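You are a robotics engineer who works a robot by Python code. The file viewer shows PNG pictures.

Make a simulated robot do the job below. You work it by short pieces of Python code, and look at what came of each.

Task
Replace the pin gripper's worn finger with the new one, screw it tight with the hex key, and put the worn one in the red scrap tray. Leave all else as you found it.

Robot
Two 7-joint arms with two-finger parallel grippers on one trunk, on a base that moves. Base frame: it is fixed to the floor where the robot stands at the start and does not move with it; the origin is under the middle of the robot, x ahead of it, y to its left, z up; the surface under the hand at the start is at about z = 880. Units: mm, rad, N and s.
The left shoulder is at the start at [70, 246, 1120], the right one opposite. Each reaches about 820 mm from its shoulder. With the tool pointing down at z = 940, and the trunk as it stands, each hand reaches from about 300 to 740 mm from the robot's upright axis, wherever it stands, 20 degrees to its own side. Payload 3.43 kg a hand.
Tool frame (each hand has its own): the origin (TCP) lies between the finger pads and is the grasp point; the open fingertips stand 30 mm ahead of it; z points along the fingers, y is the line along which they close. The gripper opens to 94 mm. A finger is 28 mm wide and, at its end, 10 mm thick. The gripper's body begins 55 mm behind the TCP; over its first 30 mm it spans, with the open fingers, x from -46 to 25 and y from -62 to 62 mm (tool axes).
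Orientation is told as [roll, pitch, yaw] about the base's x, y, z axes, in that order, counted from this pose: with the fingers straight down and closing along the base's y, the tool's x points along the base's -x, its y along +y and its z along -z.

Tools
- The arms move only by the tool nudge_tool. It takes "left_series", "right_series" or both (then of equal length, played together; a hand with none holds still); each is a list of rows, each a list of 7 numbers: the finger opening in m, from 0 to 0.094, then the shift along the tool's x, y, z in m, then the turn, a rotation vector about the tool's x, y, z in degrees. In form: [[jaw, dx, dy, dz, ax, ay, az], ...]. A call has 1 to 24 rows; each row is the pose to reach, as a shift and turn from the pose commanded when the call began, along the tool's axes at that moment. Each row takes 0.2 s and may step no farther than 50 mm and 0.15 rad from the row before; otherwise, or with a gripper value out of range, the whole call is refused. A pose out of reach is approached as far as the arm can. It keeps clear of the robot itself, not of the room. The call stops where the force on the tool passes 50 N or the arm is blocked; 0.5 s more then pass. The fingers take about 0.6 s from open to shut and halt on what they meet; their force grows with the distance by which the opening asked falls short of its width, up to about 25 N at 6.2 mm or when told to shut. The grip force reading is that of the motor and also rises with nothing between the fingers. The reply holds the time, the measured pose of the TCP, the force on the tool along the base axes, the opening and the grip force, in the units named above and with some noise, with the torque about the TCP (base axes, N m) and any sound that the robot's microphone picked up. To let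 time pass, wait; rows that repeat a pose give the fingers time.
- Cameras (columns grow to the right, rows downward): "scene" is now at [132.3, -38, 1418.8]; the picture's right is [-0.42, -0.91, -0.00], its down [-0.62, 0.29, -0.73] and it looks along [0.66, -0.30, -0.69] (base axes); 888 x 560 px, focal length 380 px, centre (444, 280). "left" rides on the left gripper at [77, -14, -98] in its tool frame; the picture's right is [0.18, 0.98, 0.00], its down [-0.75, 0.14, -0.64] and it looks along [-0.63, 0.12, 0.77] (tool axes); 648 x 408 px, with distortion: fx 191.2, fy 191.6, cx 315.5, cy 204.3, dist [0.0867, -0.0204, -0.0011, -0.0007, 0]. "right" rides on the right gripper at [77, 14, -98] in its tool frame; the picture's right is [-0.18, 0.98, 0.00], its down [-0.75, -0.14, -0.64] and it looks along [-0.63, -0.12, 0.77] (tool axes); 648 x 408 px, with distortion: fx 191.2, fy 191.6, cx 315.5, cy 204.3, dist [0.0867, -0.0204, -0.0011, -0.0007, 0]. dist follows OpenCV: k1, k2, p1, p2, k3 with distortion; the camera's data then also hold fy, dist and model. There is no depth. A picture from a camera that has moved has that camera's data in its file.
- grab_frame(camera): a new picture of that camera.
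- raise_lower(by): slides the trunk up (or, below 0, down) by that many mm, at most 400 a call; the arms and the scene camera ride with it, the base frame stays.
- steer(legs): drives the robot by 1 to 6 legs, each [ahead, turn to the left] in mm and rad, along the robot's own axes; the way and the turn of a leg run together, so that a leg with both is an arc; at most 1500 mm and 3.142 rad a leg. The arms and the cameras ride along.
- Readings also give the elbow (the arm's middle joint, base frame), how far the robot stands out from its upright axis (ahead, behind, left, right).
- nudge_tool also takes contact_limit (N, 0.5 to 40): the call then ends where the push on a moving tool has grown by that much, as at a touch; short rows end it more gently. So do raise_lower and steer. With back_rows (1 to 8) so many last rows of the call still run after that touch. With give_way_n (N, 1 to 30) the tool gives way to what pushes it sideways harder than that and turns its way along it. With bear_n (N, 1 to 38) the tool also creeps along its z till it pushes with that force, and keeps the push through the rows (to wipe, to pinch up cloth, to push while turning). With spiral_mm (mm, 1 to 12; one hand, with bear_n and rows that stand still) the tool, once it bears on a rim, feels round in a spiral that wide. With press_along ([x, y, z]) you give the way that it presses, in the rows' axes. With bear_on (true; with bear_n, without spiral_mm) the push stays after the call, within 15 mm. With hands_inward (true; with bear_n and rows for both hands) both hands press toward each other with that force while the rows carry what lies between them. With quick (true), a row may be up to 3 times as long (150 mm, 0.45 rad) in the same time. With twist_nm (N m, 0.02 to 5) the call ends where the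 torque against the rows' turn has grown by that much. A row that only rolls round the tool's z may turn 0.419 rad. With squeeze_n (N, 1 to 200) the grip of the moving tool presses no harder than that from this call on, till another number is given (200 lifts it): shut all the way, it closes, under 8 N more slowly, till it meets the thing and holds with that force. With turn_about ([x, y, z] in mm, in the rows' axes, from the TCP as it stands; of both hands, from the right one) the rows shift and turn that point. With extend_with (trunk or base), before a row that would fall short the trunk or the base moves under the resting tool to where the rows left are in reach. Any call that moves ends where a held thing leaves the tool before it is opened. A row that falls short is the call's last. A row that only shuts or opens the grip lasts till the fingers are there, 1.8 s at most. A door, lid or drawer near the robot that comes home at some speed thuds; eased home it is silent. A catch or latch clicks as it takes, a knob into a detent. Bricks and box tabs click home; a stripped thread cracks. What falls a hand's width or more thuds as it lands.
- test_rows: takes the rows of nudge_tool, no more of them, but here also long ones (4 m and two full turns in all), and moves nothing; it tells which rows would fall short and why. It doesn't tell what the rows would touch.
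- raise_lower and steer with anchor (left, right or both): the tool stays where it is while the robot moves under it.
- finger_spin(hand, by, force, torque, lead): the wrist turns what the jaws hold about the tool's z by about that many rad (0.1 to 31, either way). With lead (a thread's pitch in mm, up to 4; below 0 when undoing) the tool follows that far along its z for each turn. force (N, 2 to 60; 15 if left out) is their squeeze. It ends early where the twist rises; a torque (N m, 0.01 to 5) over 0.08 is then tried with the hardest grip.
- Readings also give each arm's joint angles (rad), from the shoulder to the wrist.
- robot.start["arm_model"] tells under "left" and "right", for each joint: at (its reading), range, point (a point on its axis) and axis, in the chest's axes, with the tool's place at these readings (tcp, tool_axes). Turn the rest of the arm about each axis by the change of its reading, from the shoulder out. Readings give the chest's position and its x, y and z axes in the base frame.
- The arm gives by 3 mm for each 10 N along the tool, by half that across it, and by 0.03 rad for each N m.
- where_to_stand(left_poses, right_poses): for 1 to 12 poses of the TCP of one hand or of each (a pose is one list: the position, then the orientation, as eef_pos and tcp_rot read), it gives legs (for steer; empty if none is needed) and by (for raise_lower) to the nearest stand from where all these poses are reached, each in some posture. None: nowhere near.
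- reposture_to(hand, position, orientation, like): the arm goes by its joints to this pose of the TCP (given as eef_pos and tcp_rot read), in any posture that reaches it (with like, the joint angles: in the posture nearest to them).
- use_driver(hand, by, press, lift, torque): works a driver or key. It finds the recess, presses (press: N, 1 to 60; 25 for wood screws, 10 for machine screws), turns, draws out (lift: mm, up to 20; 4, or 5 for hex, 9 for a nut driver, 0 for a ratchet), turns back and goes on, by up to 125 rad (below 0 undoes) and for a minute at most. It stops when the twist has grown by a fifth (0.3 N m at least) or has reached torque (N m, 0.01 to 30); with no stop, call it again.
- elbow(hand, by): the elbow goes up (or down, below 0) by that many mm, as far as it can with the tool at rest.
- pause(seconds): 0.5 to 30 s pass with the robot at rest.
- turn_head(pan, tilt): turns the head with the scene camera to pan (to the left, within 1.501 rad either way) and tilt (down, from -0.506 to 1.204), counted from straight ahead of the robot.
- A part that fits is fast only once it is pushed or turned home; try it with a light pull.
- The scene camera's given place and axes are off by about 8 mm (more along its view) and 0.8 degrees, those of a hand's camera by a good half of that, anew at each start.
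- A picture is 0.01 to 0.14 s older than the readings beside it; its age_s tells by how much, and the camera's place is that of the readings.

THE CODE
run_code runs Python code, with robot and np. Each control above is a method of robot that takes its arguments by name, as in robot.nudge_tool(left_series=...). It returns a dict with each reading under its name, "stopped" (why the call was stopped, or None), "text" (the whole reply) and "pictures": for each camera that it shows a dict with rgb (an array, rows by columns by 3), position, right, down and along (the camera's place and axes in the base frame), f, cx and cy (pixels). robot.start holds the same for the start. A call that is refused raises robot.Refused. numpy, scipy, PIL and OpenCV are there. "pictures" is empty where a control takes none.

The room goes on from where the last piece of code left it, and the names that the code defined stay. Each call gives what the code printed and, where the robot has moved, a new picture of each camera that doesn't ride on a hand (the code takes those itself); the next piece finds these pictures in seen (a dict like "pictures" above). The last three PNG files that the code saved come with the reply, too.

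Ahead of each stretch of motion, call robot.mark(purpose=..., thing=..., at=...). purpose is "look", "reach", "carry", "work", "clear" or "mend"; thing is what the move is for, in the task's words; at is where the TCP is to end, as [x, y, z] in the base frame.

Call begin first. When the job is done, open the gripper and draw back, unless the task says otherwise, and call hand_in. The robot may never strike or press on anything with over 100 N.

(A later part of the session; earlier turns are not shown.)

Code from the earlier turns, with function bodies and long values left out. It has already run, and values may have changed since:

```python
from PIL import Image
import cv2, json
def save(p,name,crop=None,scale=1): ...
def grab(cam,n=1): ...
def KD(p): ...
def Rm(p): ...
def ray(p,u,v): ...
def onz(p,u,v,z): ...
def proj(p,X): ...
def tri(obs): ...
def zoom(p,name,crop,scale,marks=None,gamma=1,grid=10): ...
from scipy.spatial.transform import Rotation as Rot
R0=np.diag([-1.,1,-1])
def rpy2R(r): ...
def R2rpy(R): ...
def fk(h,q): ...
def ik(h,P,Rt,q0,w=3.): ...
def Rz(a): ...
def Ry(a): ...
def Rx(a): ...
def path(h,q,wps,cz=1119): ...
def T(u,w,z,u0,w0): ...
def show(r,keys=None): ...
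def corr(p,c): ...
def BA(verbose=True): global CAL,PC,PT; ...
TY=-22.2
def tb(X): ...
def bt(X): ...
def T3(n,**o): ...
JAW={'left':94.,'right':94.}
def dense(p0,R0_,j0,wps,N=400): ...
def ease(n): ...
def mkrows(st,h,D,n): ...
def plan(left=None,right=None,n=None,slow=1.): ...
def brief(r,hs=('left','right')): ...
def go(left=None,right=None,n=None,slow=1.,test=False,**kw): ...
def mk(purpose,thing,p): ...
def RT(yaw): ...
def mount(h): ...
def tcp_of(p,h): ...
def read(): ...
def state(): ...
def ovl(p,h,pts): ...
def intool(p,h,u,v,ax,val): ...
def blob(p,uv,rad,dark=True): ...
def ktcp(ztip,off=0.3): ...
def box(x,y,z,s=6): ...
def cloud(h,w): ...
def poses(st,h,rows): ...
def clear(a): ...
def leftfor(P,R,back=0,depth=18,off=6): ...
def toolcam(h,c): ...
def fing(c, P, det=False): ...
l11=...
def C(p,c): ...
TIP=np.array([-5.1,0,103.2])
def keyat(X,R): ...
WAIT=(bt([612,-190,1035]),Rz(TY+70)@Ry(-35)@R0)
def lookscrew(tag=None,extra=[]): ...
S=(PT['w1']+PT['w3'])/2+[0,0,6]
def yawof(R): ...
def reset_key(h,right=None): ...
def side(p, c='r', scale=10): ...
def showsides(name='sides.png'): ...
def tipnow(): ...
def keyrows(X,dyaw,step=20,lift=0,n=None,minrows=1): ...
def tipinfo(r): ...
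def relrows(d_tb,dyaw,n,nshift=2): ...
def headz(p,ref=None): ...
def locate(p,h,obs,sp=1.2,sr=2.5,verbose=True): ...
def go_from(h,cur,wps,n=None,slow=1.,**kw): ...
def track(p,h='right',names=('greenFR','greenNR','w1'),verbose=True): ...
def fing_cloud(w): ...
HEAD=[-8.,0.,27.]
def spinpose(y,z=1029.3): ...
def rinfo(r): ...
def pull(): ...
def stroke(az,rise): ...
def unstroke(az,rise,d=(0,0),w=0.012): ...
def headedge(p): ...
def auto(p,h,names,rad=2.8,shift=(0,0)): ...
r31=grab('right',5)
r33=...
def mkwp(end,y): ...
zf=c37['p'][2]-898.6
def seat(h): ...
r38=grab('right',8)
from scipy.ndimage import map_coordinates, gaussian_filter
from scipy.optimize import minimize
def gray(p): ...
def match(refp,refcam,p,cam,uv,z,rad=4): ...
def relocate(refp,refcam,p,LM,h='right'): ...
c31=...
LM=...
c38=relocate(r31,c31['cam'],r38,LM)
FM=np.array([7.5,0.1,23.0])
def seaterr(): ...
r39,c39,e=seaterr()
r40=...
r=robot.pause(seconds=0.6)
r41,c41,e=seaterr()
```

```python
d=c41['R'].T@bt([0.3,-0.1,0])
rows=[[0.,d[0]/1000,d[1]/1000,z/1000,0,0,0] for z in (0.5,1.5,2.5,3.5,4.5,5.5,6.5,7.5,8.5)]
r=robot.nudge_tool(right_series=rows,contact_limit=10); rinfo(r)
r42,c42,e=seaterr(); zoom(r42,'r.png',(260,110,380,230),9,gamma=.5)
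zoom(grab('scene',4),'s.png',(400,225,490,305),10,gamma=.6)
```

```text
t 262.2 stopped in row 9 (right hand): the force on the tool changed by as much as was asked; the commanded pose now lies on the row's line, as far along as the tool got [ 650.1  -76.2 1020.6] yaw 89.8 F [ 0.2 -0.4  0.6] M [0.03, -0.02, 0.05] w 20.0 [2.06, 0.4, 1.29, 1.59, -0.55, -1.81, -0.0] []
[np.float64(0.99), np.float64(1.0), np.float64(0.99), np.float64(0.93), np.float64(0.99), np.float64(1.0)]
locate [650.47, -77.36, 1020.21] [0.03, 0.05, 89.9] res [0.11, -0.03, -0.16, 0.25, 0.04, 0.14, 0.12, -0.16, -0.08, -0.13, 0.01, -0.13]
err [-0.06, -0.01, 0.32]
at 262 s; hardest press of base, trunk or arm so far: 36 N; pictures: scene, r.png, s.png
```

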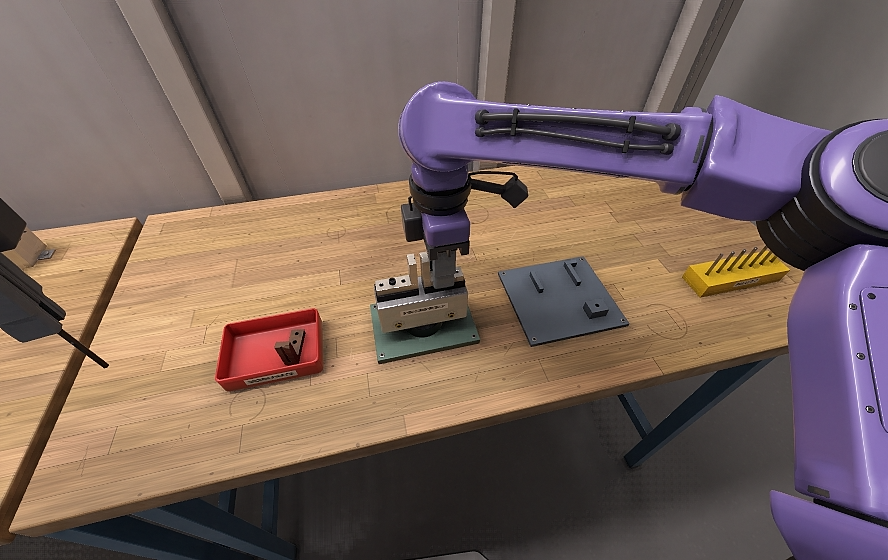

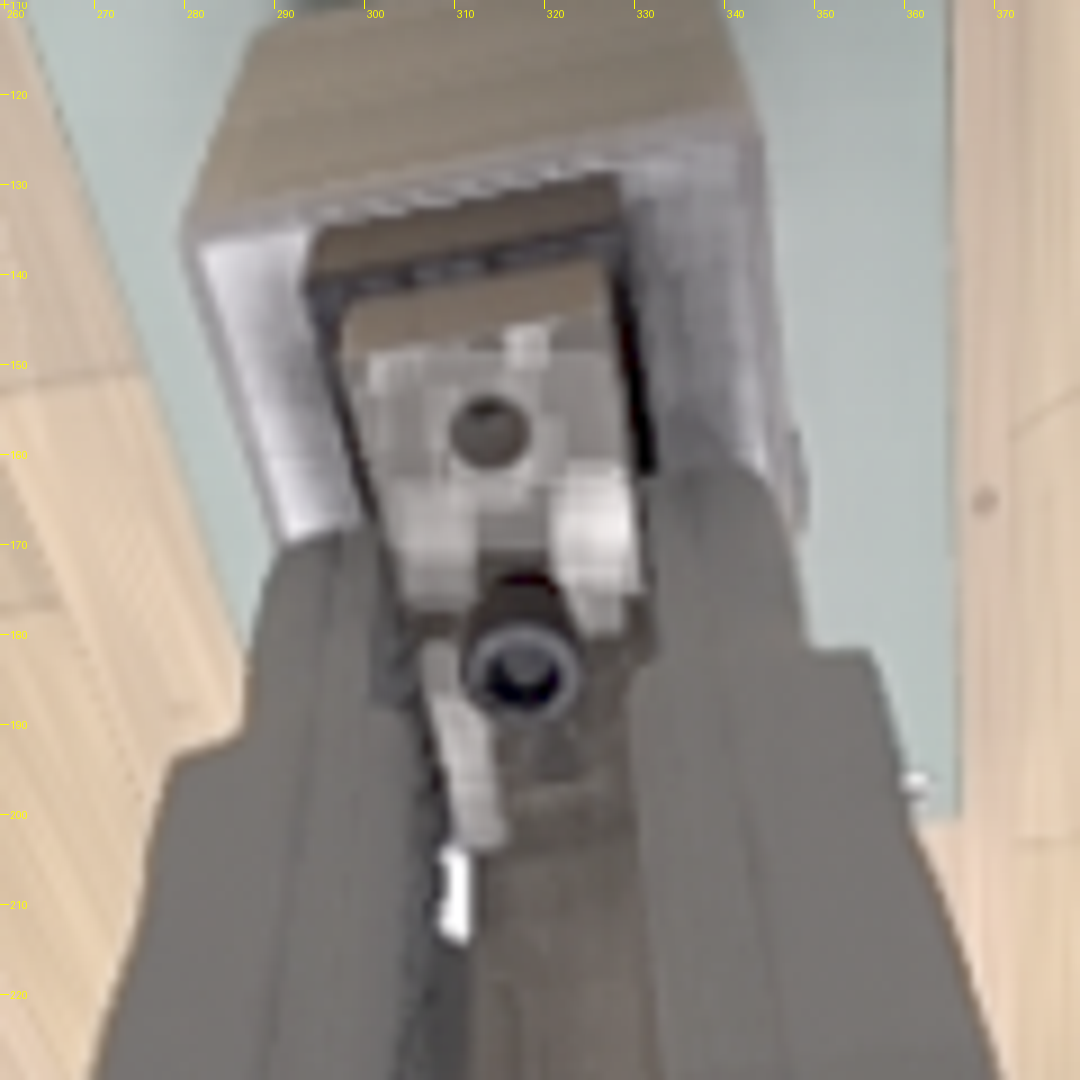

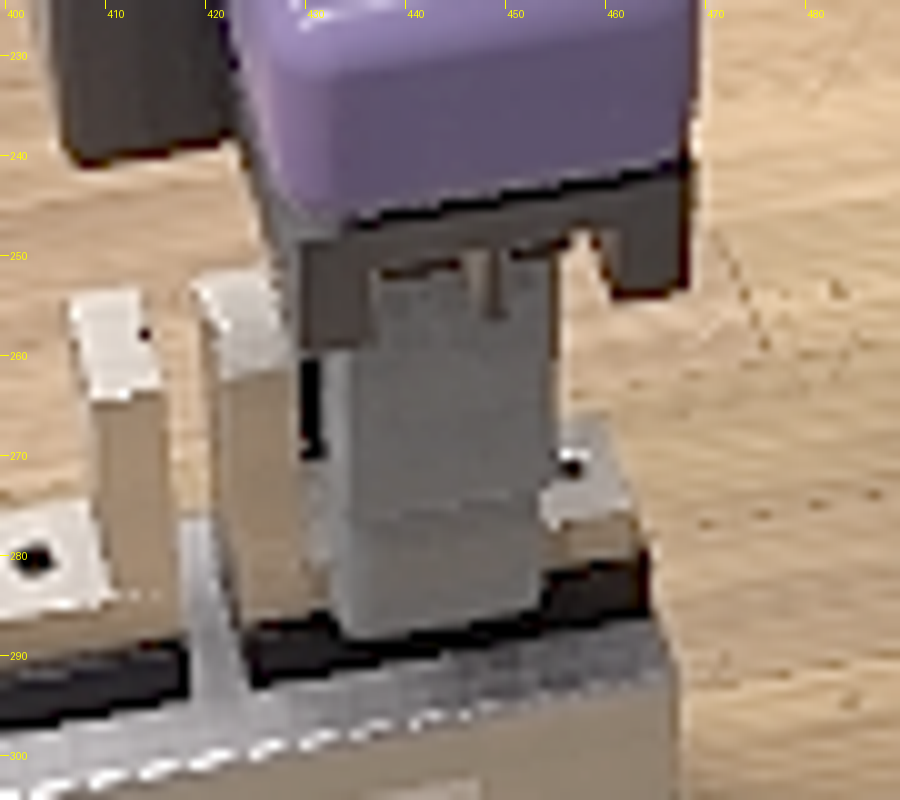

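```python
cur=c42; ZS=1028.8
def row(cur,p_,R_,w): return [w/1000,*map(float,cur['R'].T@(p_-cur['p'])/1000),*map(float,np.degrees(Rot.from_matrix(cur['R'].T@R_).as_rotvec()))]
rows=[[0.026,0,0,0,0,0,0],row(cur,cur['p']+bt([0,-3,5]),RT(90),26),row(cur,cur['p']+bt([0,-11,10]),RT(90),26),row(cur,*spinpose(90,ZS+1),13),row(cur,*spinpose(94,ZS+.5),12)]
for y in np.linspace(94,175,11)[1:]: rows.append(row(cur,*spinpose(y,ZS),12))
mk('reach',"new finger's screw",spinpose(175,ZS)[0])
r=robot.nudge_tool(right_series=rows); JAW['right']=12; rinfo(r)
r43=grab('right',6); m=proj(C(r43,'r'),[PT[n] for n in ('greenFR','greenFL','greenNR')]); print(m)
zoom(r43,'r.png',(260,120,380,240),9,gamma=.5,marks=ovl(r43,'right',[[-8,0,ZS-1006.2]])); save(r43,'r2.png',None,2)
zoom(grab('scene',4),'s.png',(400,225,490,305),10,gamma=.6)
```

```text
t 265.9 None [ 658.2  -85.1 1027.9] yaw 174.6 F [ 0.4  0.1 -0.1] M [-0.05, 0.04, -0.03] w 11.8 [1.82, 0.43, 1.61, 1.56, -0.62, -2.12, -1.29] []
[[338.4  86.6]
 [215.5 126.3]
 [351.8 166. ]]
at 266 s; hardest press of base, trunk or arm so far: 36 N; pictures: scene, r.png, r2.png, s.png
```

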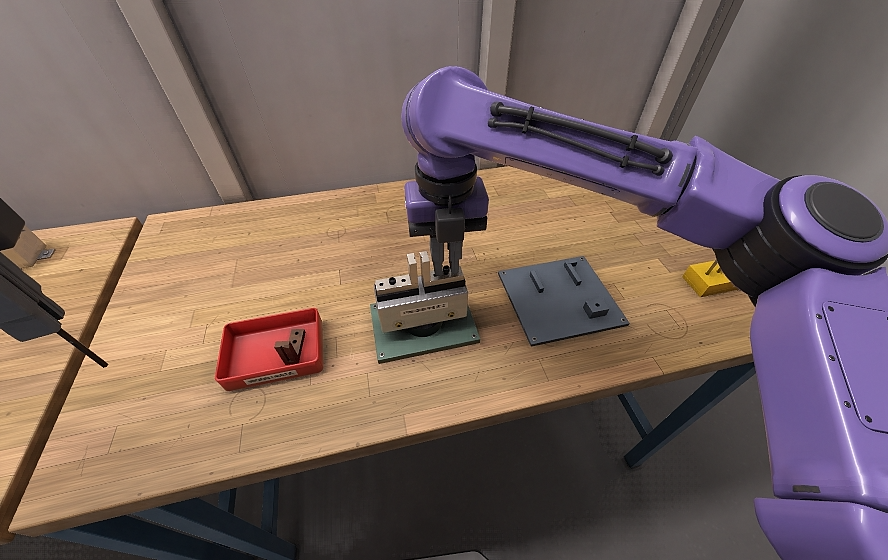

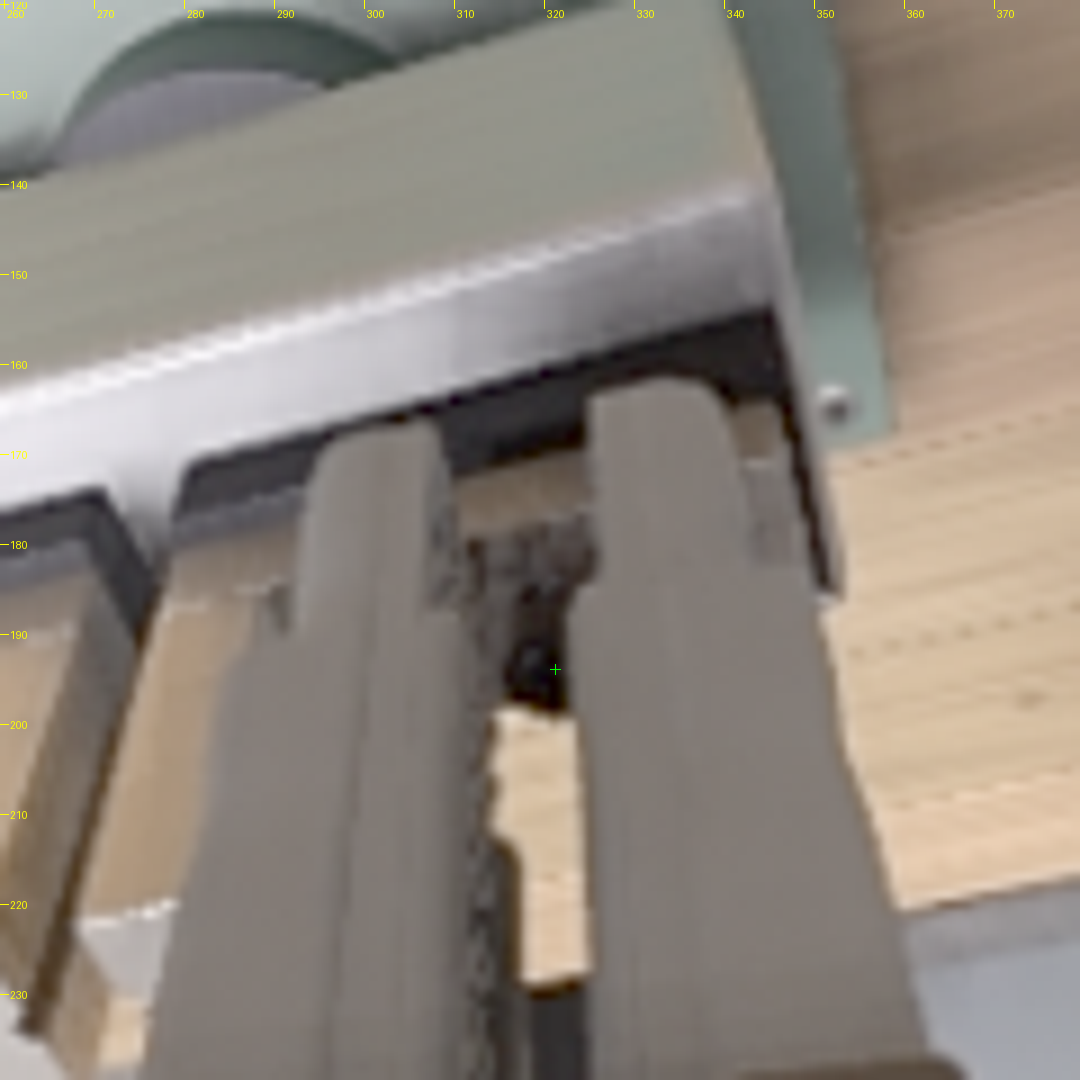

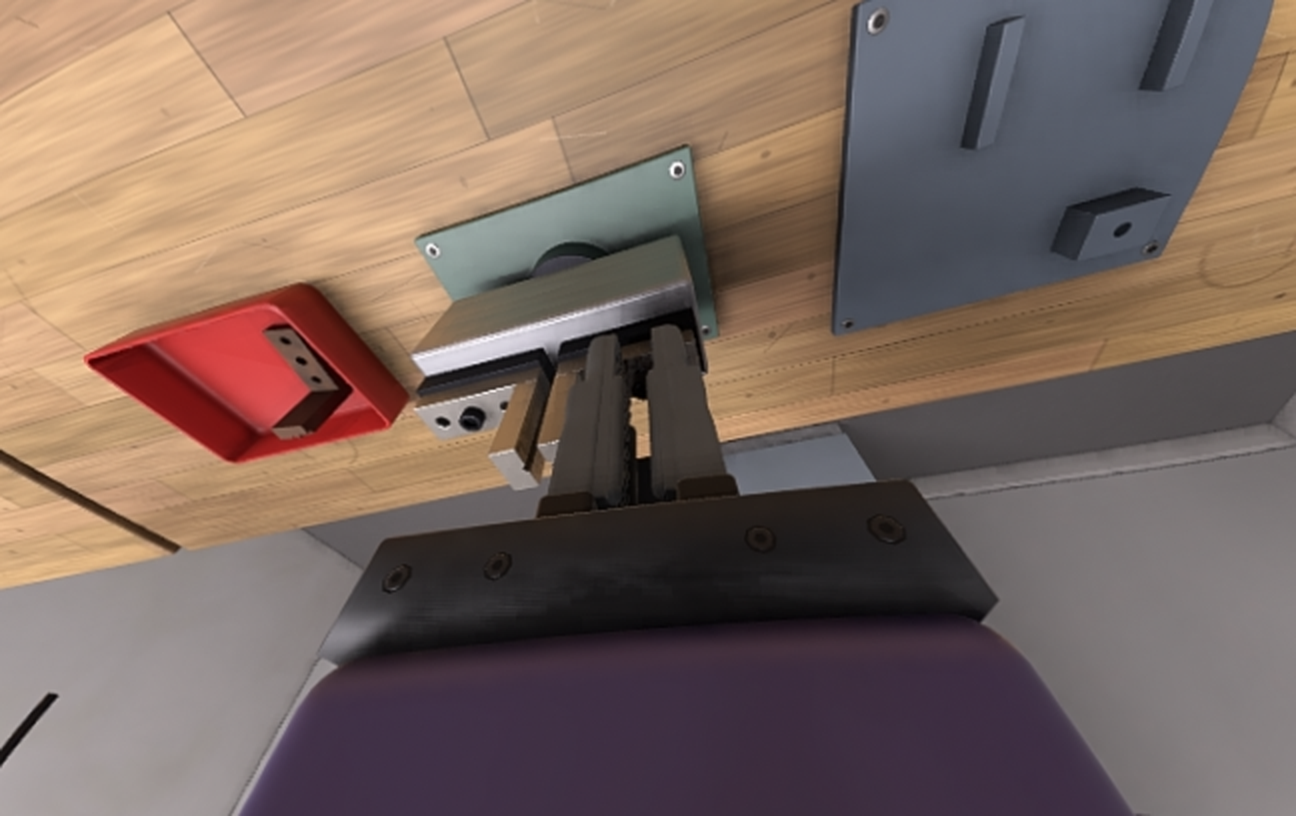

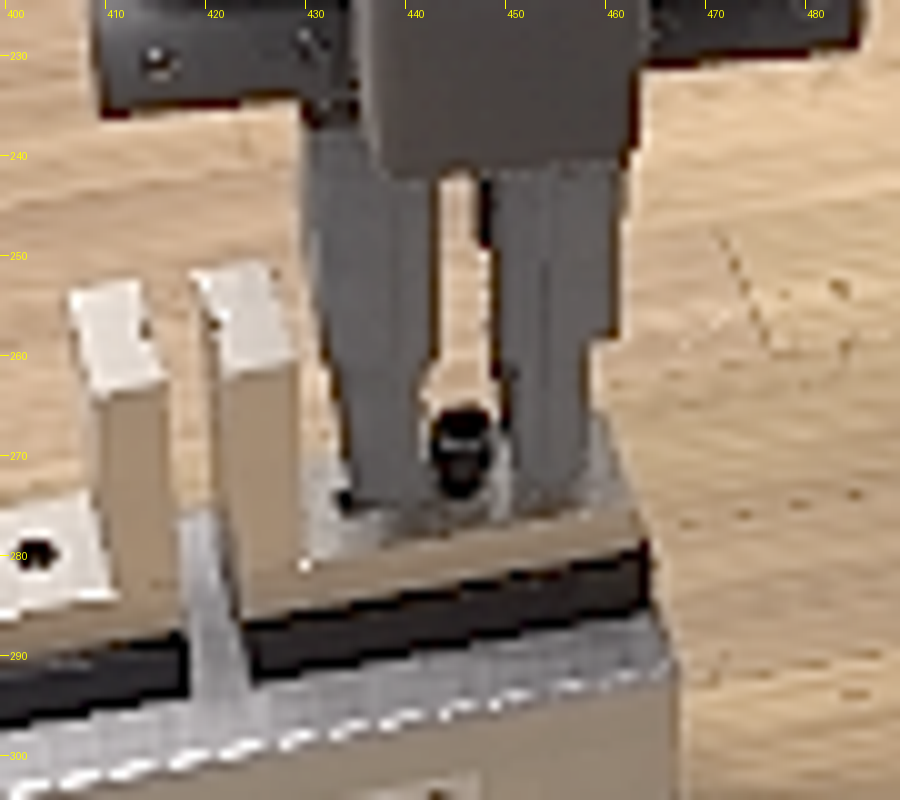

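```python
PT['g1']=bt([650.3,7.9,997.0])
def spinloc():
    p=grab('right',6); q=C(p,'r'); obs=[]
    sh=np.array(blob(p,proj(q,PT['greenFR'])[0],3.2))-proj(q,PT['greenFR'])[0]
    for n,rad in (('greenFR',2.8),('greenFL',2.4),('greenNR',2.0),('plateNL',2.2),('plateFL',3.3),('block',6),('g1',5.5)):
        obs.append((n,blob(p,proj(q,PT[n])[0]+sh,rad)))
    c=locate(p,'right',obs,verbose=False); res=np.abs(proj(c['cam'],[PT[n] for n,_ in obs])-np.array([u for _,u in obs])).max()
    e=c['p']+c['R']@HEAD-S; print('  head point off',np.round(tb(e)[:2],2).tolist(),'tcp z %.2f yaw %.1f res %.2f'%(c['p'][2],yawof(c['R']),res))
    return p,c,e
sref=grab('scene',8)
def headtop(p=None):
    p=p or grab('scene',8); g=lambda q:q['rgb'].astype(np.float32).mean(2)
    a,b=g(sref),g(p); y0,y1,x0,x1=248,300,395,428
    Wm=np.array([[1,0,x0],[0,1,y0]],np.float32); cc,Wm=cv2.findTransformECC(a[y0:y1,x0:x1],b,Wm,cv2.MOTION_TRANSLATION,(3,100,1e-6),None,1); sh=Wm[:,2]-[x0,y0]
    vs=np.arange(261,272,.05); v=np.mean([map_coordinates(b,[vs+sh[1],np.full_like(vs,u+sh[0])],order=1) for u in (444.5,445.5,446.5)],0)
    th=(v[:20].mean()+v.min())/2; return vs[np.where(v<th)[0][0]]
h0=headtop(); print(h0)
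def instroke(push,twist=0.12):
    global r
    p,c,e=spinloc(); d=c['R'].T@np.r_[-e[:2],ZS-c['p'][2]]; d=np.clip(d,-1.5,1.5)
    E=ease(22); b=[float(x/1000) for x in d]
    rows=[[0.012,*b,0,0,0],[0.,*b,0,0,0]]+[[0.,b[0],b[1],b[2]+float(push*min(1,3*s) if push>0.6 else push*s)/1000,0,0,float(170*s)] for s in E]
    mk('work',"new finger's screw",spinpose(5,ZS)[0])
    r=robot.nudge_tool(right_series=rows,turn_about=HEAD,twist_nm=twist); JAW['right']=0; rinfo(r); return r
def back(push):
    global r
    y=yawof(read()['right']['R']); az=-(175-y); n=max(2,int(np.ceil(abs(az)/8.2))+1); E=ease(n)
    rows=[[0.012,0,0,0,0,0,0]]+[[0.012,0,0,float(-push*min(1,3*s)/1000),0,0,float(az*s)] for s in E]
    r=robot.nudge_tool(right_series=rows,turn_about=HEAD); JAW['right']=12; rinfo(r); print('  head sank about %.2f mm'%((headtop()-h0)/0.48)); return r
for k in range(2):
    r=instroke(1.2)
    if r['stopped']: break
    r=back(1.2)
    if r['stopped']: break
zoom(grab('scene',4),'s.png',(400,225,490,305),10,gamma=.6)
```

```text
265.25000000000097
  head point off [-0.39, -0.42] tcp z 1028.39 yaw 174.3 res 0.66
t 271.5 None [ 642.6  -85.4 1028. ] yaw 4.7 F [ 0.7 -1.5  0.3] M [-0.06, 0.03, 0.0] w 8.9 [2.37, 0.3, 0.95, 1.63, -0.36, -1.54, 1.22] []
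t 276.5 None [ 658.7  -85.1 1029.1] yaw 175.1 F [-0.2  0.3  0.3] M [0.0, -0.05, 0.03] w 11.8 [1.8, 0.43, 1.63, 1.56, -0.62, -2.13, -1.29] []
  head sank about 0.83 mm
  head point off [-0.35, -0.21] tcp z 1029.33 yaw 174.8 res 0.68
t 282.0 None [ 643.8  -85.1 1028.4] yaw 5.0 F [ 1.1 -1.7  3.1] M [-0.07, -0.06, -0.03] w 8.6 [2.36, 0.31, 0.96, 1.63, -0.36, -1.55, 1.23] []
t 287.1 None [ 658.5  -84.9 1028.6] yaw 175.2 F [-0.2 -0.4 -0.6] M [0.02, 0.04, 0.0] w 11.6 [1.81, 0.43, 1.61, 1.56, -0.62, -2.12, -1.3] []
  head sank about 1.35 mm
at 287 s; hardest press of base, trunk or arm so far: 36 N; pictures: scene, s.png
```

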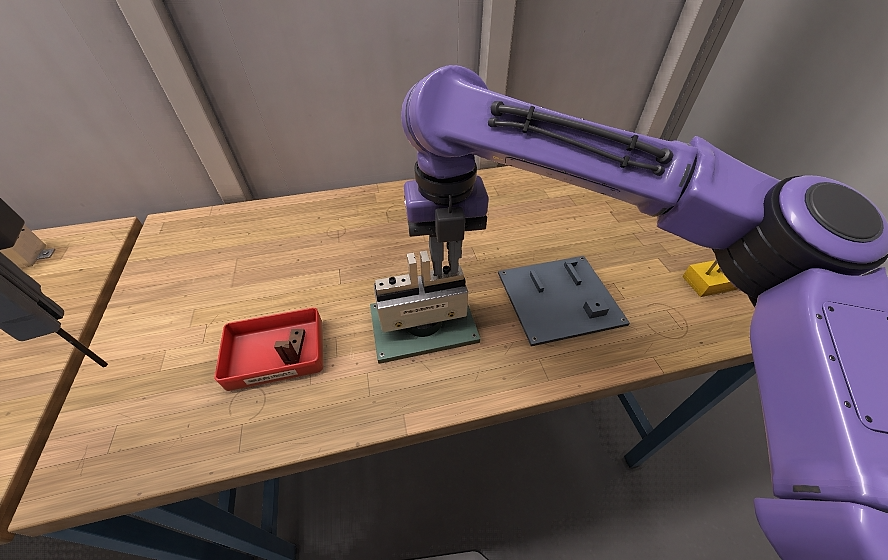

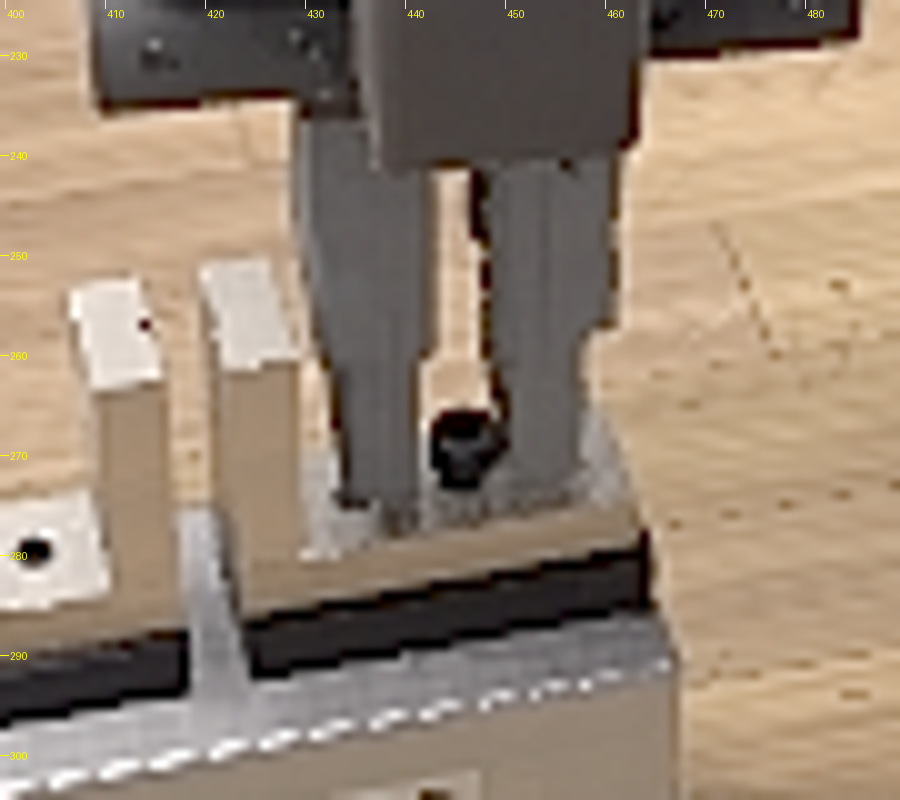

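```python
nin=2
for k in range(4):
    r=instroke(0.5); nin+=1
    if r['stopped'] or not 7<r['right_grip_width']<10: break
    r=back(0.5)
    if r['stopped']: break
print(nin)
zoom(grab('scene',4),'s.png',(400,225,490,305),10,gamma=.6)
```

```text
head point off [0.21, 0.06] tcp z 1029.21 yaw 175.1 res 0.66
t 292.5 None [ 643.7  -84.6 1026.4] yaw 5.1 F [-0.6 -1.1  1. ] M [-0.05, 0.02, -0.01] w 8.6 [2.37, 0.3, 0.95, 1.63, -0.36, -1.54, 1.21] []
t 297.6 None [ 658.2  -83.2 1027.6] yaw 174.9 F [ 0.4 -0.2  0. ] M [-0.02, -0.01, 0.01] w 11.4 [1.8, 0.43, 1.63, 1.57, -0.63, -2.13, -1.28] []
  head sank about 1.35 mm
  head point off [-0.95, 0.62] tcp z 1028.60 yaw 174.8 res 0.71
t 302.9 None [ 643.7  -85.8 1028.7] yaw 5.2 F [ 1.  -0.9  0.6] M [-0.02, -0.05, 0.04] w 8.6 [2.37, 0.31, 0.96, 1.63, -0.36, -1.54, 1.22] []
t 308.1 None [ 660.   -85.1 1028. ] yaw 175.1 F [ 0.3 -0.6 -0.5] M [0.01, -0.01, 0.01] w 11.7 [1.8, 0.43, 1.62, 1.55, -0.63, -2.13, -1.29] []
  head sank about 1.98 mm
  head point off [1.23, -0.23] tcp z 1029.02 yaw 175.1 res 0.73
t 313.5 None [ 642.3  -85.8 1028. ] yaw 5.0 F [-0.8 -0.4  2.4] M [-0.02, 0.05, 0.03] w 9.0 [2.36, 0.31, 0.97, 1.64, -0.37, -1.55, 1.23] []
t 318.6 None [ 659.3  -86.  1029.8] yaw 175.2 F [0.5 0.2 0.3] M [-0.03, -0.05, -0.01] w 11.8 [1.79, 0.43, 1.64, 1.56, -0.63, -2.14, -1.28] []
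  head sank about 2.08 mm
  head point off [-0.61, 0.32] tcp z 1029.40 yaw 174.8 res 0.59
t 324.1 None [ 643.2  -85.4 1027.6] yaw 5.0 F [1.8 1.5 2.3] M [0.01, -0.05, -0.01] w 9.1 [2.36, 0.32, 0.97, 1.64, -0.38, -1.54, 1.23] []
t 329.3 None [ 658.9  -85.3 1026.3] yaw 175.0 F [-0.1 -0.2 -0.3] M [-0.03, 0.0, -0.01] w 12.0 [1.78, 0.43, 1.64, 1.56, -0.64, -2.14, -1.28] []
  head sank about 3.44 mm
6
at 329 s; hardest press of base, trunk or arm so far: 36 N; pictures: scene, s.png
```

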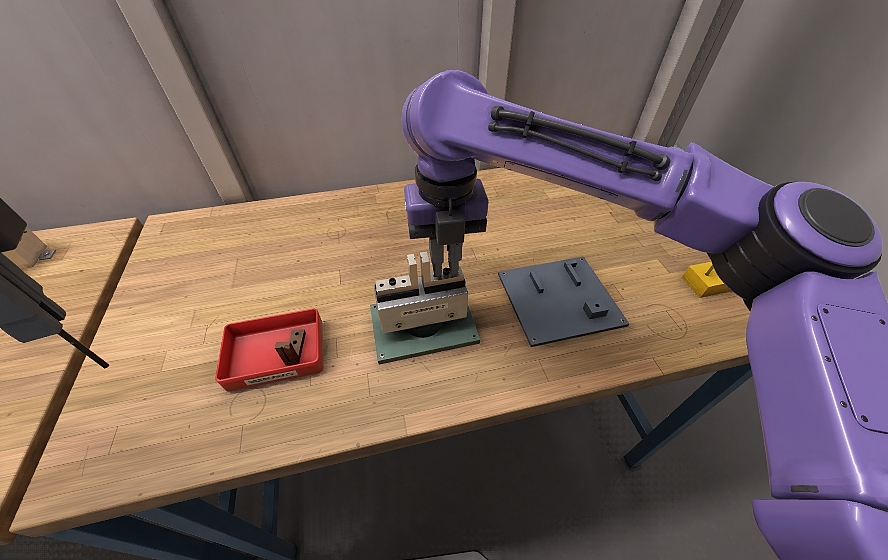

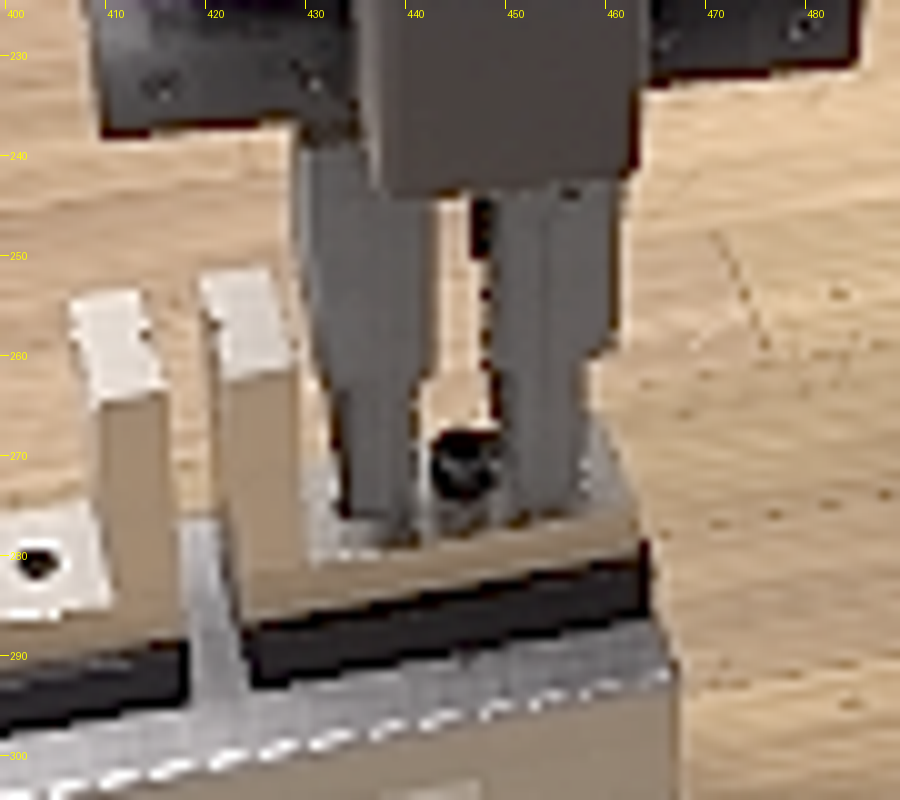

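```python
ZS=1028.5
for k in range(3):
    r=instroke(0.45,twist=0.09); nin+=1
    if r['stopped'] or not 7<r['right_grip_width']<10 or abs(r['right_torque'][2])>0.07: break
    r=back(0.45)
    if r['stopped']: break
print(nin)
zoom(grab('scene',4),'s.png',(400,225,490,305),10,gamma=.6)
zoom(grab('right',4),'r.png',(260,120,380,240),9,gamma=.5)
```

```text
head point off [-0.09, 0.31] tcp z 1027.09 yaw 175.0 res 0.70
t 334.6 None [ 643.5  -85.  1026.8] yaw 5.4 F [-2.1  0.7  0.4] M [0.06, 0.07, -0.01] w 8.6 [2.35, 0.31, 0.96, 1.63, -0.36, -1.55, 1.22] []
t 339.7 None [ 659.3  -86.7 1030.5] yaw 175.0 F [-0.6 -0.4  0. ] M [0.0, -0.02, 0.0] w 12.0 [1.79, 0.43, 1.64, 1.56, -0.63, -2.15, -1.28] []
  head sank about 3.65 mm
  head point off [0.69, -1.33] tcp z 1030.12 yaw 174.5 res 0.77
t 345.1 None [ 642.1  -84.9 1029.6] yaw 4.8 F [ 0.4 -2.4  4.1] M [-0.11, -0.07, 0.0] w 8.0 [2.36, 0.31, 0.96, 1.63, -0.36, -1.55, 1.23] []
t 350.8 None [ 659.   -83.7 1027.2] yaw 175.3 F [-0.1 -0.1 -1. ] M [-0.01, -0.04, 0.01] w 11.6 [1.79, 0.43, 1.63, 1.56, -0.63, -2.14, -1.28] []
  head sank about 3.85 mm
  head point off [-0.4, 0.46] tcp z 1028.32 yaw 174.9 res 0.71
t 356.7 None [ 643.4  -85.2 1026. ] yaw 5.2 F [ 1.3 -0.2 -0.2] M [-0.04, 0.04, 0.03] w 8.5 [2.36, 0.31, 0.96, 1.63, -0.36, -1.54, 1.22] []
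t 362.3 None [ 658.3  -84.4 1027.9] yaw 175.1 F [-1.   0.5 -0.9] M [-0.02, 0.01, 0.01] w 12.3 [1.78, 0.43, 1.64, 1.56, -0.64, -2.14, -1.27] []
  head sank about 3.96 mm
9
at 362 s; hardest press of base, trunk or arm so far: 36 N; pictures: scene, s.png, r.png
```

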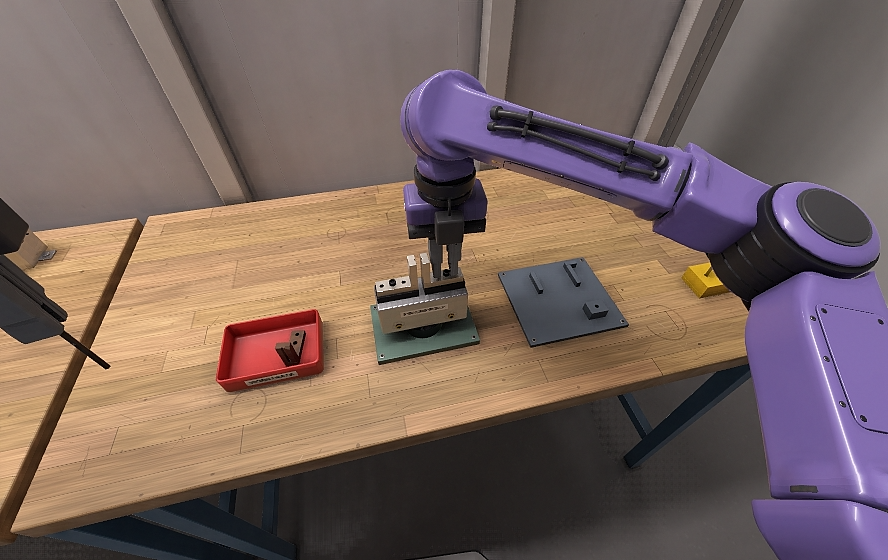

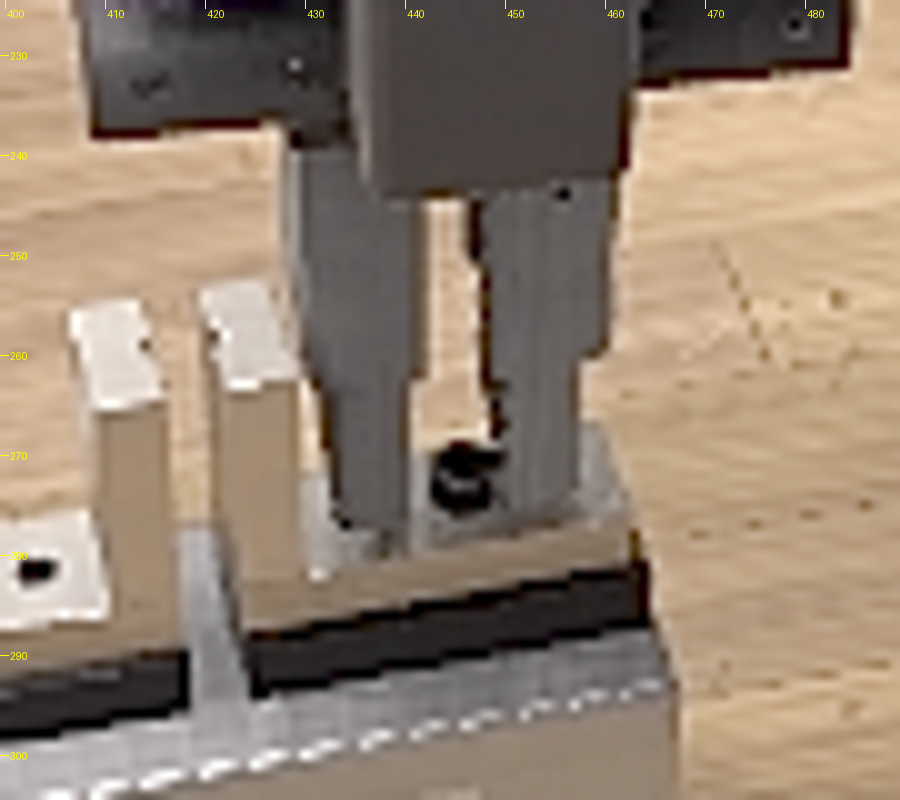

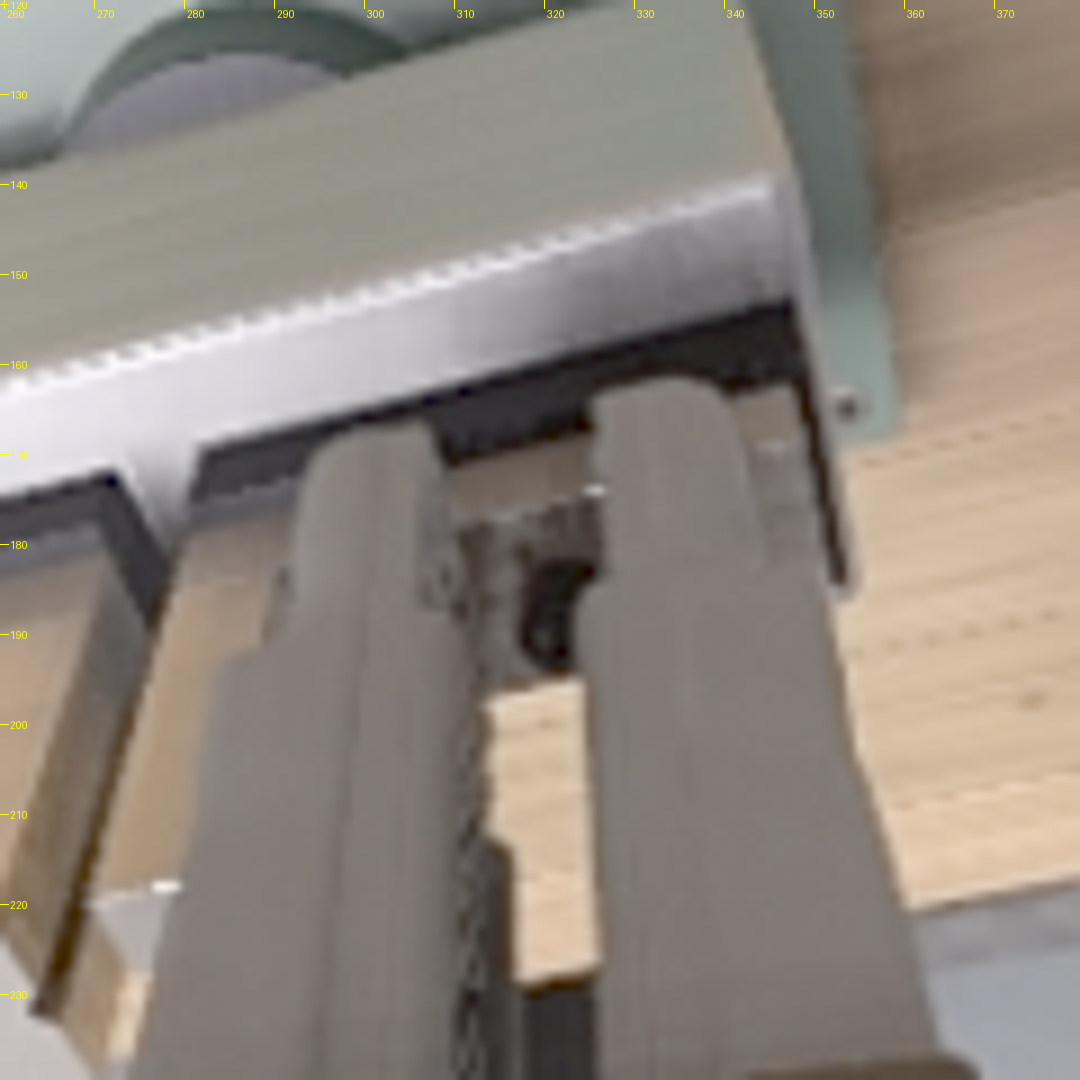

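```python
p44,c44,e=spinloc()
def rimz(p,cam,xy,zs=np.arange(999,1008,.05)):
    # z of the head's top from its far silhouette edge
    d=np.r_[xy-cam['position'][:2],0]; d/=np.linalg.norm(d); g=p['rgb'].astype(float).mean(2)
    uv=proj(cam,np.r_[xy,0]+d*4.2+zs[:,None]*np.array([0,0,1.])); return zs,map_coordinates(g,[uv[:,1],uv[:,0]],order=1)
for xy in (S[:2],bt([650.3,-7.7,0])[:2]):
    zs,v=rimz(p44,c44['cam'],xy); print(np.round(v[::10]).tolist())
print(zs[::10])
c43=locate(r43,'right',[(n,blob(r43,proj(C(r43,'r'),PT[n])[0]+[.3,-1.3],rad)) for n,rad in (('greenFR',2.8),('greenFL',2.4),('greenNR',2.0),('plateNL',2.2),('plateFL',3.3),('block',6),('g1',5.5))])
zs,v=rimz(r43,c43['cam'],S[:2]); print(np.round(v[::10]).tolist())
ring=lambda xy,z:[np.r_[xy+4.25*np.array([np.cos(a),np.sin(a)]),z] for a in np.linspace(0,6.28,13)]
zoom(p44,'r.png',(300,170,340,210),22,gamma=.6,grid=5,marks=proj(c44['cam'],ring(S[:2],1002)))
zoom(p44,'r2.png',(216,190,256,230),22,gamma=.6,grid=5,marks=proj(c44['cam'],ring(bt([650.3,-7.7,0])[:2],1002)))
```

```text
head point off [-0.65, 1.04] tcp z 1029.22 yaw 175.0 res 0.65
[4.0, 4.0, 5.0, 6.0, 7.0, 9.0, 10.0, 21.0, 39.0, 58.0, 94.0, 133.0, 166.0, 163.0, 159.0, 159.0, 161.0, 162.0]
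[5.0, 3.0, 6.0, 13.0, 19.0, 36.0, 56.0, 82.0, 116.0, 147.0, 158.0, 159.0, 158.0, 155.0, 152.0, 151.0, 149.0, 148.0]
[ 999.   999.5 1000.  1000.5 1001.  1001.5 1002.  1002.5 1003.  1003.5
 1004.  1004.5 1005.  1005.5 1006.  1006.5 1007.  1007.5]
locate [657.87, -86.19, 1028.39] [-0.25, 0.2, 174.26] res [0.17, 0.04, 0.33, 0.3, 0.02, -0.67, -0.13, -0.49, 0.56, -0.09, -0.45, 0.33, -0.48, 0.43]
[1.0, 1.0, 1.0, 1.0, 1.0, 1.0, 0.0, 1.0, 1.0, 1.0, 1.0, 1.0, 1.0, 1.0, 3.0, 14.0, 25.0, 47.0]
at 362 s; hardest press of base, trunk or arm so far: 36 N; pictures: r.png, r2.png
```

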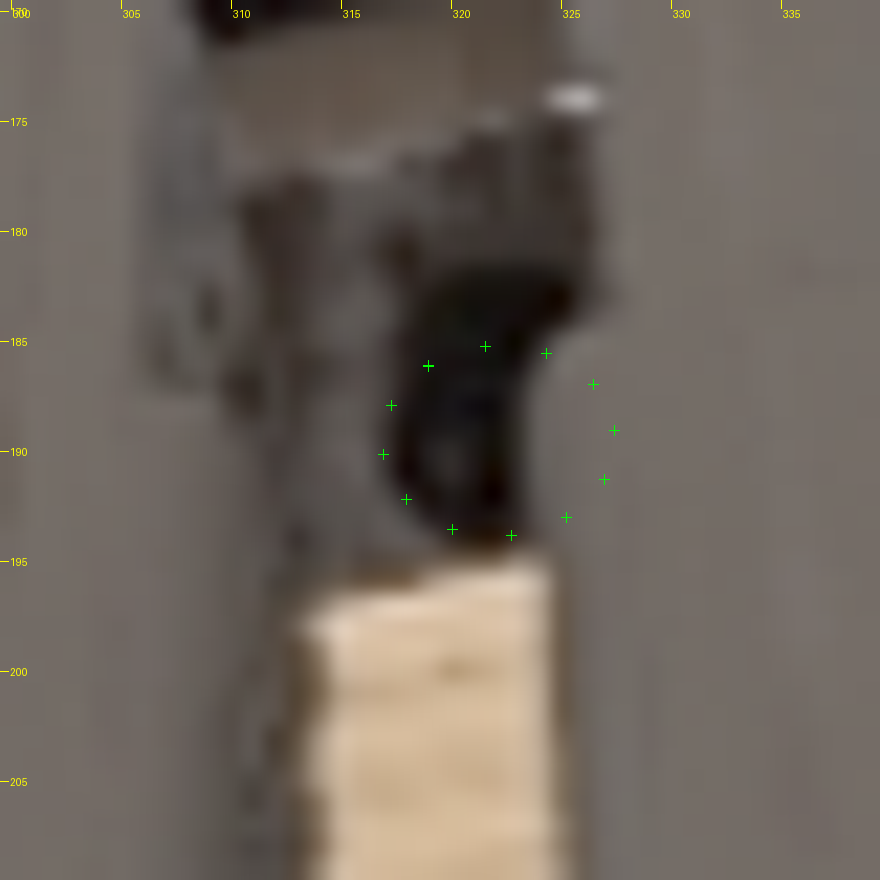

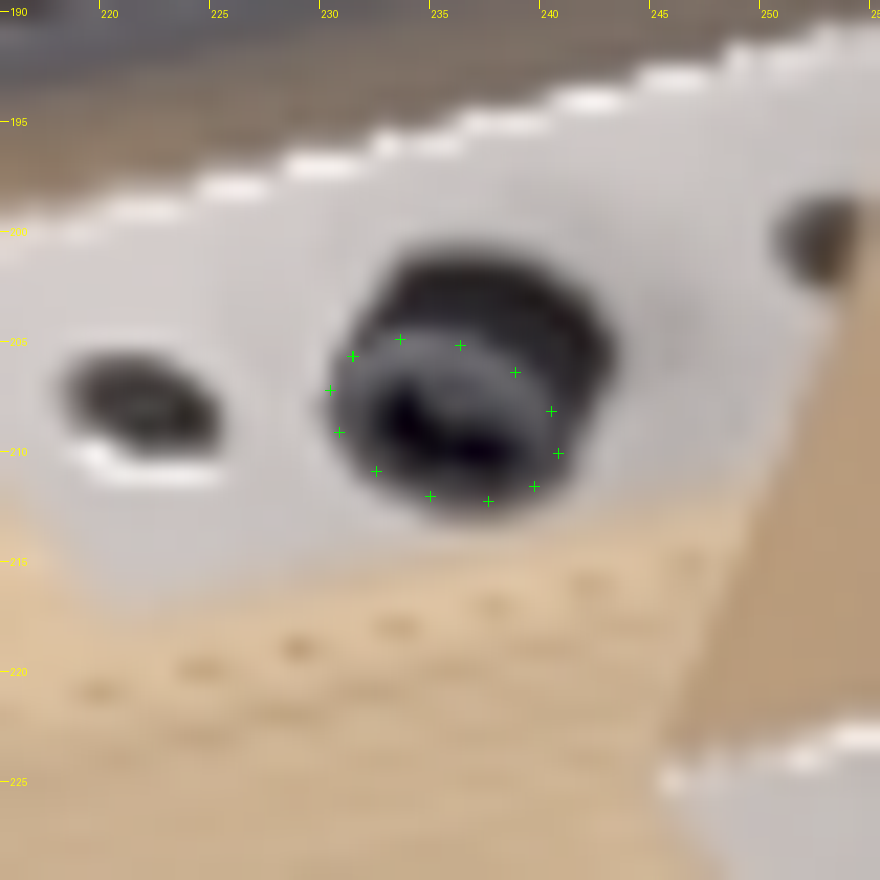

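```python
ZS=1028.4
for k in range(2):
    r=instroke(0.45,twist=0.09); nin+=1
    if r['stopped'] or not 7<r['right_grip_width']<10 or abs(r['right_torque'][2])>0.07: break
    r=back(0.45)
    if r['stopped']: break
    p_,c_,e=spinloc(); print(np.round(rimz(p_,c_['cam'],S[:2])[1][::10]).tolist())
print(nin)
zoom(grab('scene',4),'s.png',(400,225,490,305),10,gamma=.6)
```

```text
head point off [-0.65, 1.04] tcp z 1029.21 yaw 175.0 res 0.66
t 367.7 None [ 644.   -85.9 1027.3] yaw 5.2 F [-1.8  1.  -0.4] M [0.05, 0.0, 0.02] w 8.7 [2.35, 0.31, 0.96, 1.63, -0.36, -1.55, 1.22] []
t 372.8 None [ 658.7  -84.5 1026.9] yaw 174.9 F [ 0.2 -0.4  0.7] M [0.01, -0.03, -0.03] w 11.9 [1.8, 0.43, 1.63, 1.56, -0.63, -2.13, -1.28] []
  head sank about 4.48 mm
  head point off [-0.64, 0.32] tcp z 1028.08 yaw 174.6 res 0.58
[1.0, 1.0, 1.0, 1.0, 2.0, 4.0, 6.0, 20.0, 41.0, 62.0, 102.0, 142.0, 168.0, 163.0, 157.0, 156.0, 157.0, 157.0]
  head point off [-0.63, 0.32] tcp z 1028.08 yaw 174.6 res 0.59
t 377.5 stopped in row 17 (right hand): the torque grew by the amount asked; the commanded pose is now the measured one [ 647.6  -91.7 1026.3] yaw 61.0 F [-1.9  1.7 -0.5] M [0.12, 0.13, 0.01] w 9.0 [2.17, 0.41, 1.18, 1.62, -0.5, -1.73, 0.41] []
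11
at 377 s; hardest press of base, trunk or arm so far: 36 N; pictures: scene, s.png
```

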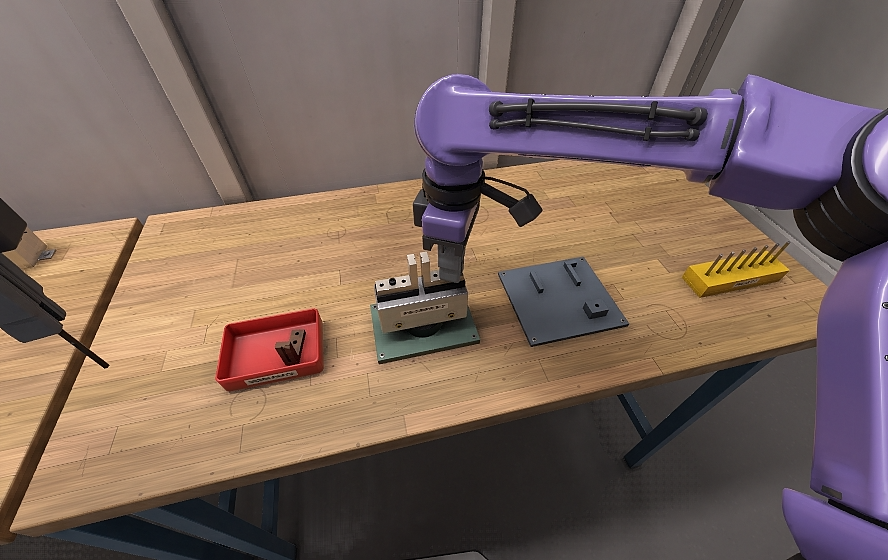

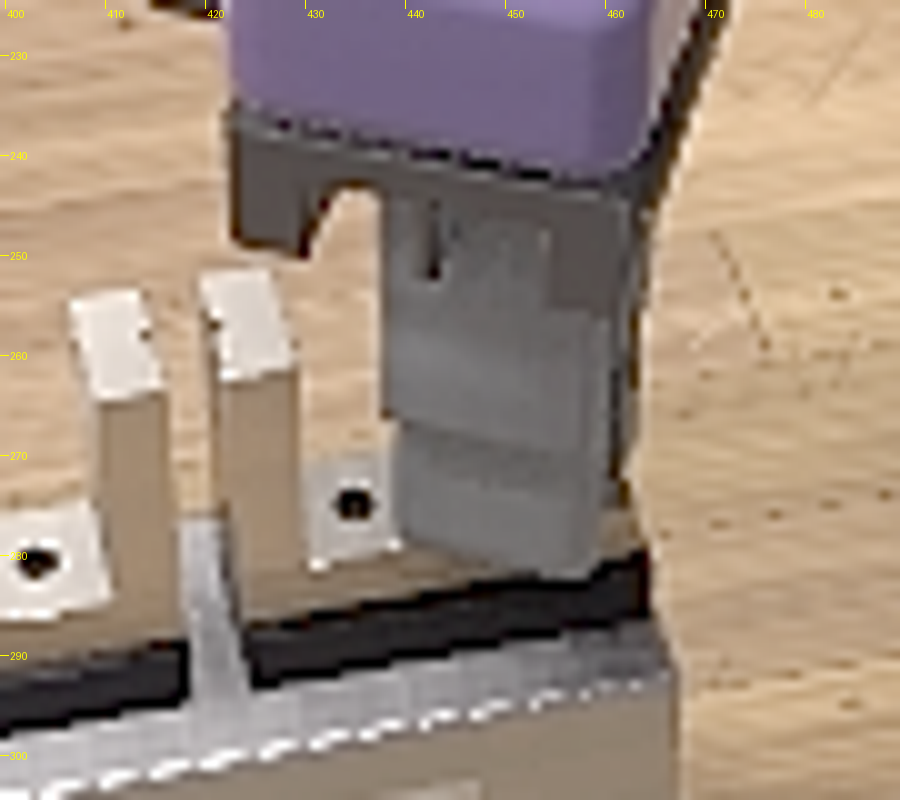

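```python
st=read(); p0=st['right']['p']
mk('clear',"new finger's screw",p0+[0,0,20])
r=robot.nudge_tool(right_series=[[0.014,0,0,-0.0005,0,0,0],[0.016,0,0,-0.003,0,0,0],[0.018,0,0,-0.02,0,0,0]]); JAW['right']=18; rinfo(r)
r45=grab('right',8); zoom(r45,'r0.png',(295,150,345,200),18,gamma=.45,grid=5)
st=read(); S=np.r_[S[:2],1002.0]
Rs=RT(-80); pl=keyat(S+[0,0,6.5],Rs)
wpL=[(bt([610,90,1175]),Rs,0),(keyat(S+bt([-2,25,58]),Rs),Rs,0),(keyat(S+[0,0,35],Rs),Rs,0),(pl,Rs,0)]
wpR=[(st['right']['p']+bt([-12,-45,5]),Rz(TY+64)@Ry(-12)@R0,30),(WAIT[0],WAIT[1],40)]
a=plan(left=wpL,right=wpR,slow=1.15); t=robot.test_rows(**a)['text']; cl=clear(a); print(len(a['left_series']),t,cl)
for p_,R_,w_ in poses(st,'left',a['left_series']): print(tb(p_+R_@TIP))
print(intool(grab('left',4),'left',310.2,143.3,2,103)); zoom(grab('left',4),'l.png',(280,125,350,195),12,gamma=.6,marks=ovl(l11,'left',[TIP]))
```

```text
t 378.8 None [ 647.8  -91.1 1046.3] yaw 61.3 F [0.7 0.8 0.1] M [0.02, 0.0, 0.03] w 18.1 [2.2, 0.4, 1.19, 1.59, -0.44, -1.77, 0.41] []
12 every row is in reach [280, 259, 238, 215, 191, 167, 145, 124, 104, 85, 72, 67]
[ 567.2  274.9 1050.5]
[ 575.6  236.2 1058.3]
[ 584.3  197.3 1064.3]
[ 593.4  158.2 1068.6]
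[ 602.7  119.  1071.1]
[ 612.2   79.8 1071.8]
[ 623.1   41.1 1070.9]
[ 634.5    2.6 1068.5]
[ 644.5  -36.2 1064.1]
[ 649.6  -73.9 1052.8]
[ 650.4  -84.9 1024.6]
[ 650.4  -84.9 1008.5]
[ -4.6  -0.2 103. ]
at 379 s; hardest press of base, trunk or arm so far: 36 N; pictures: scene, r0.png, l.png
```

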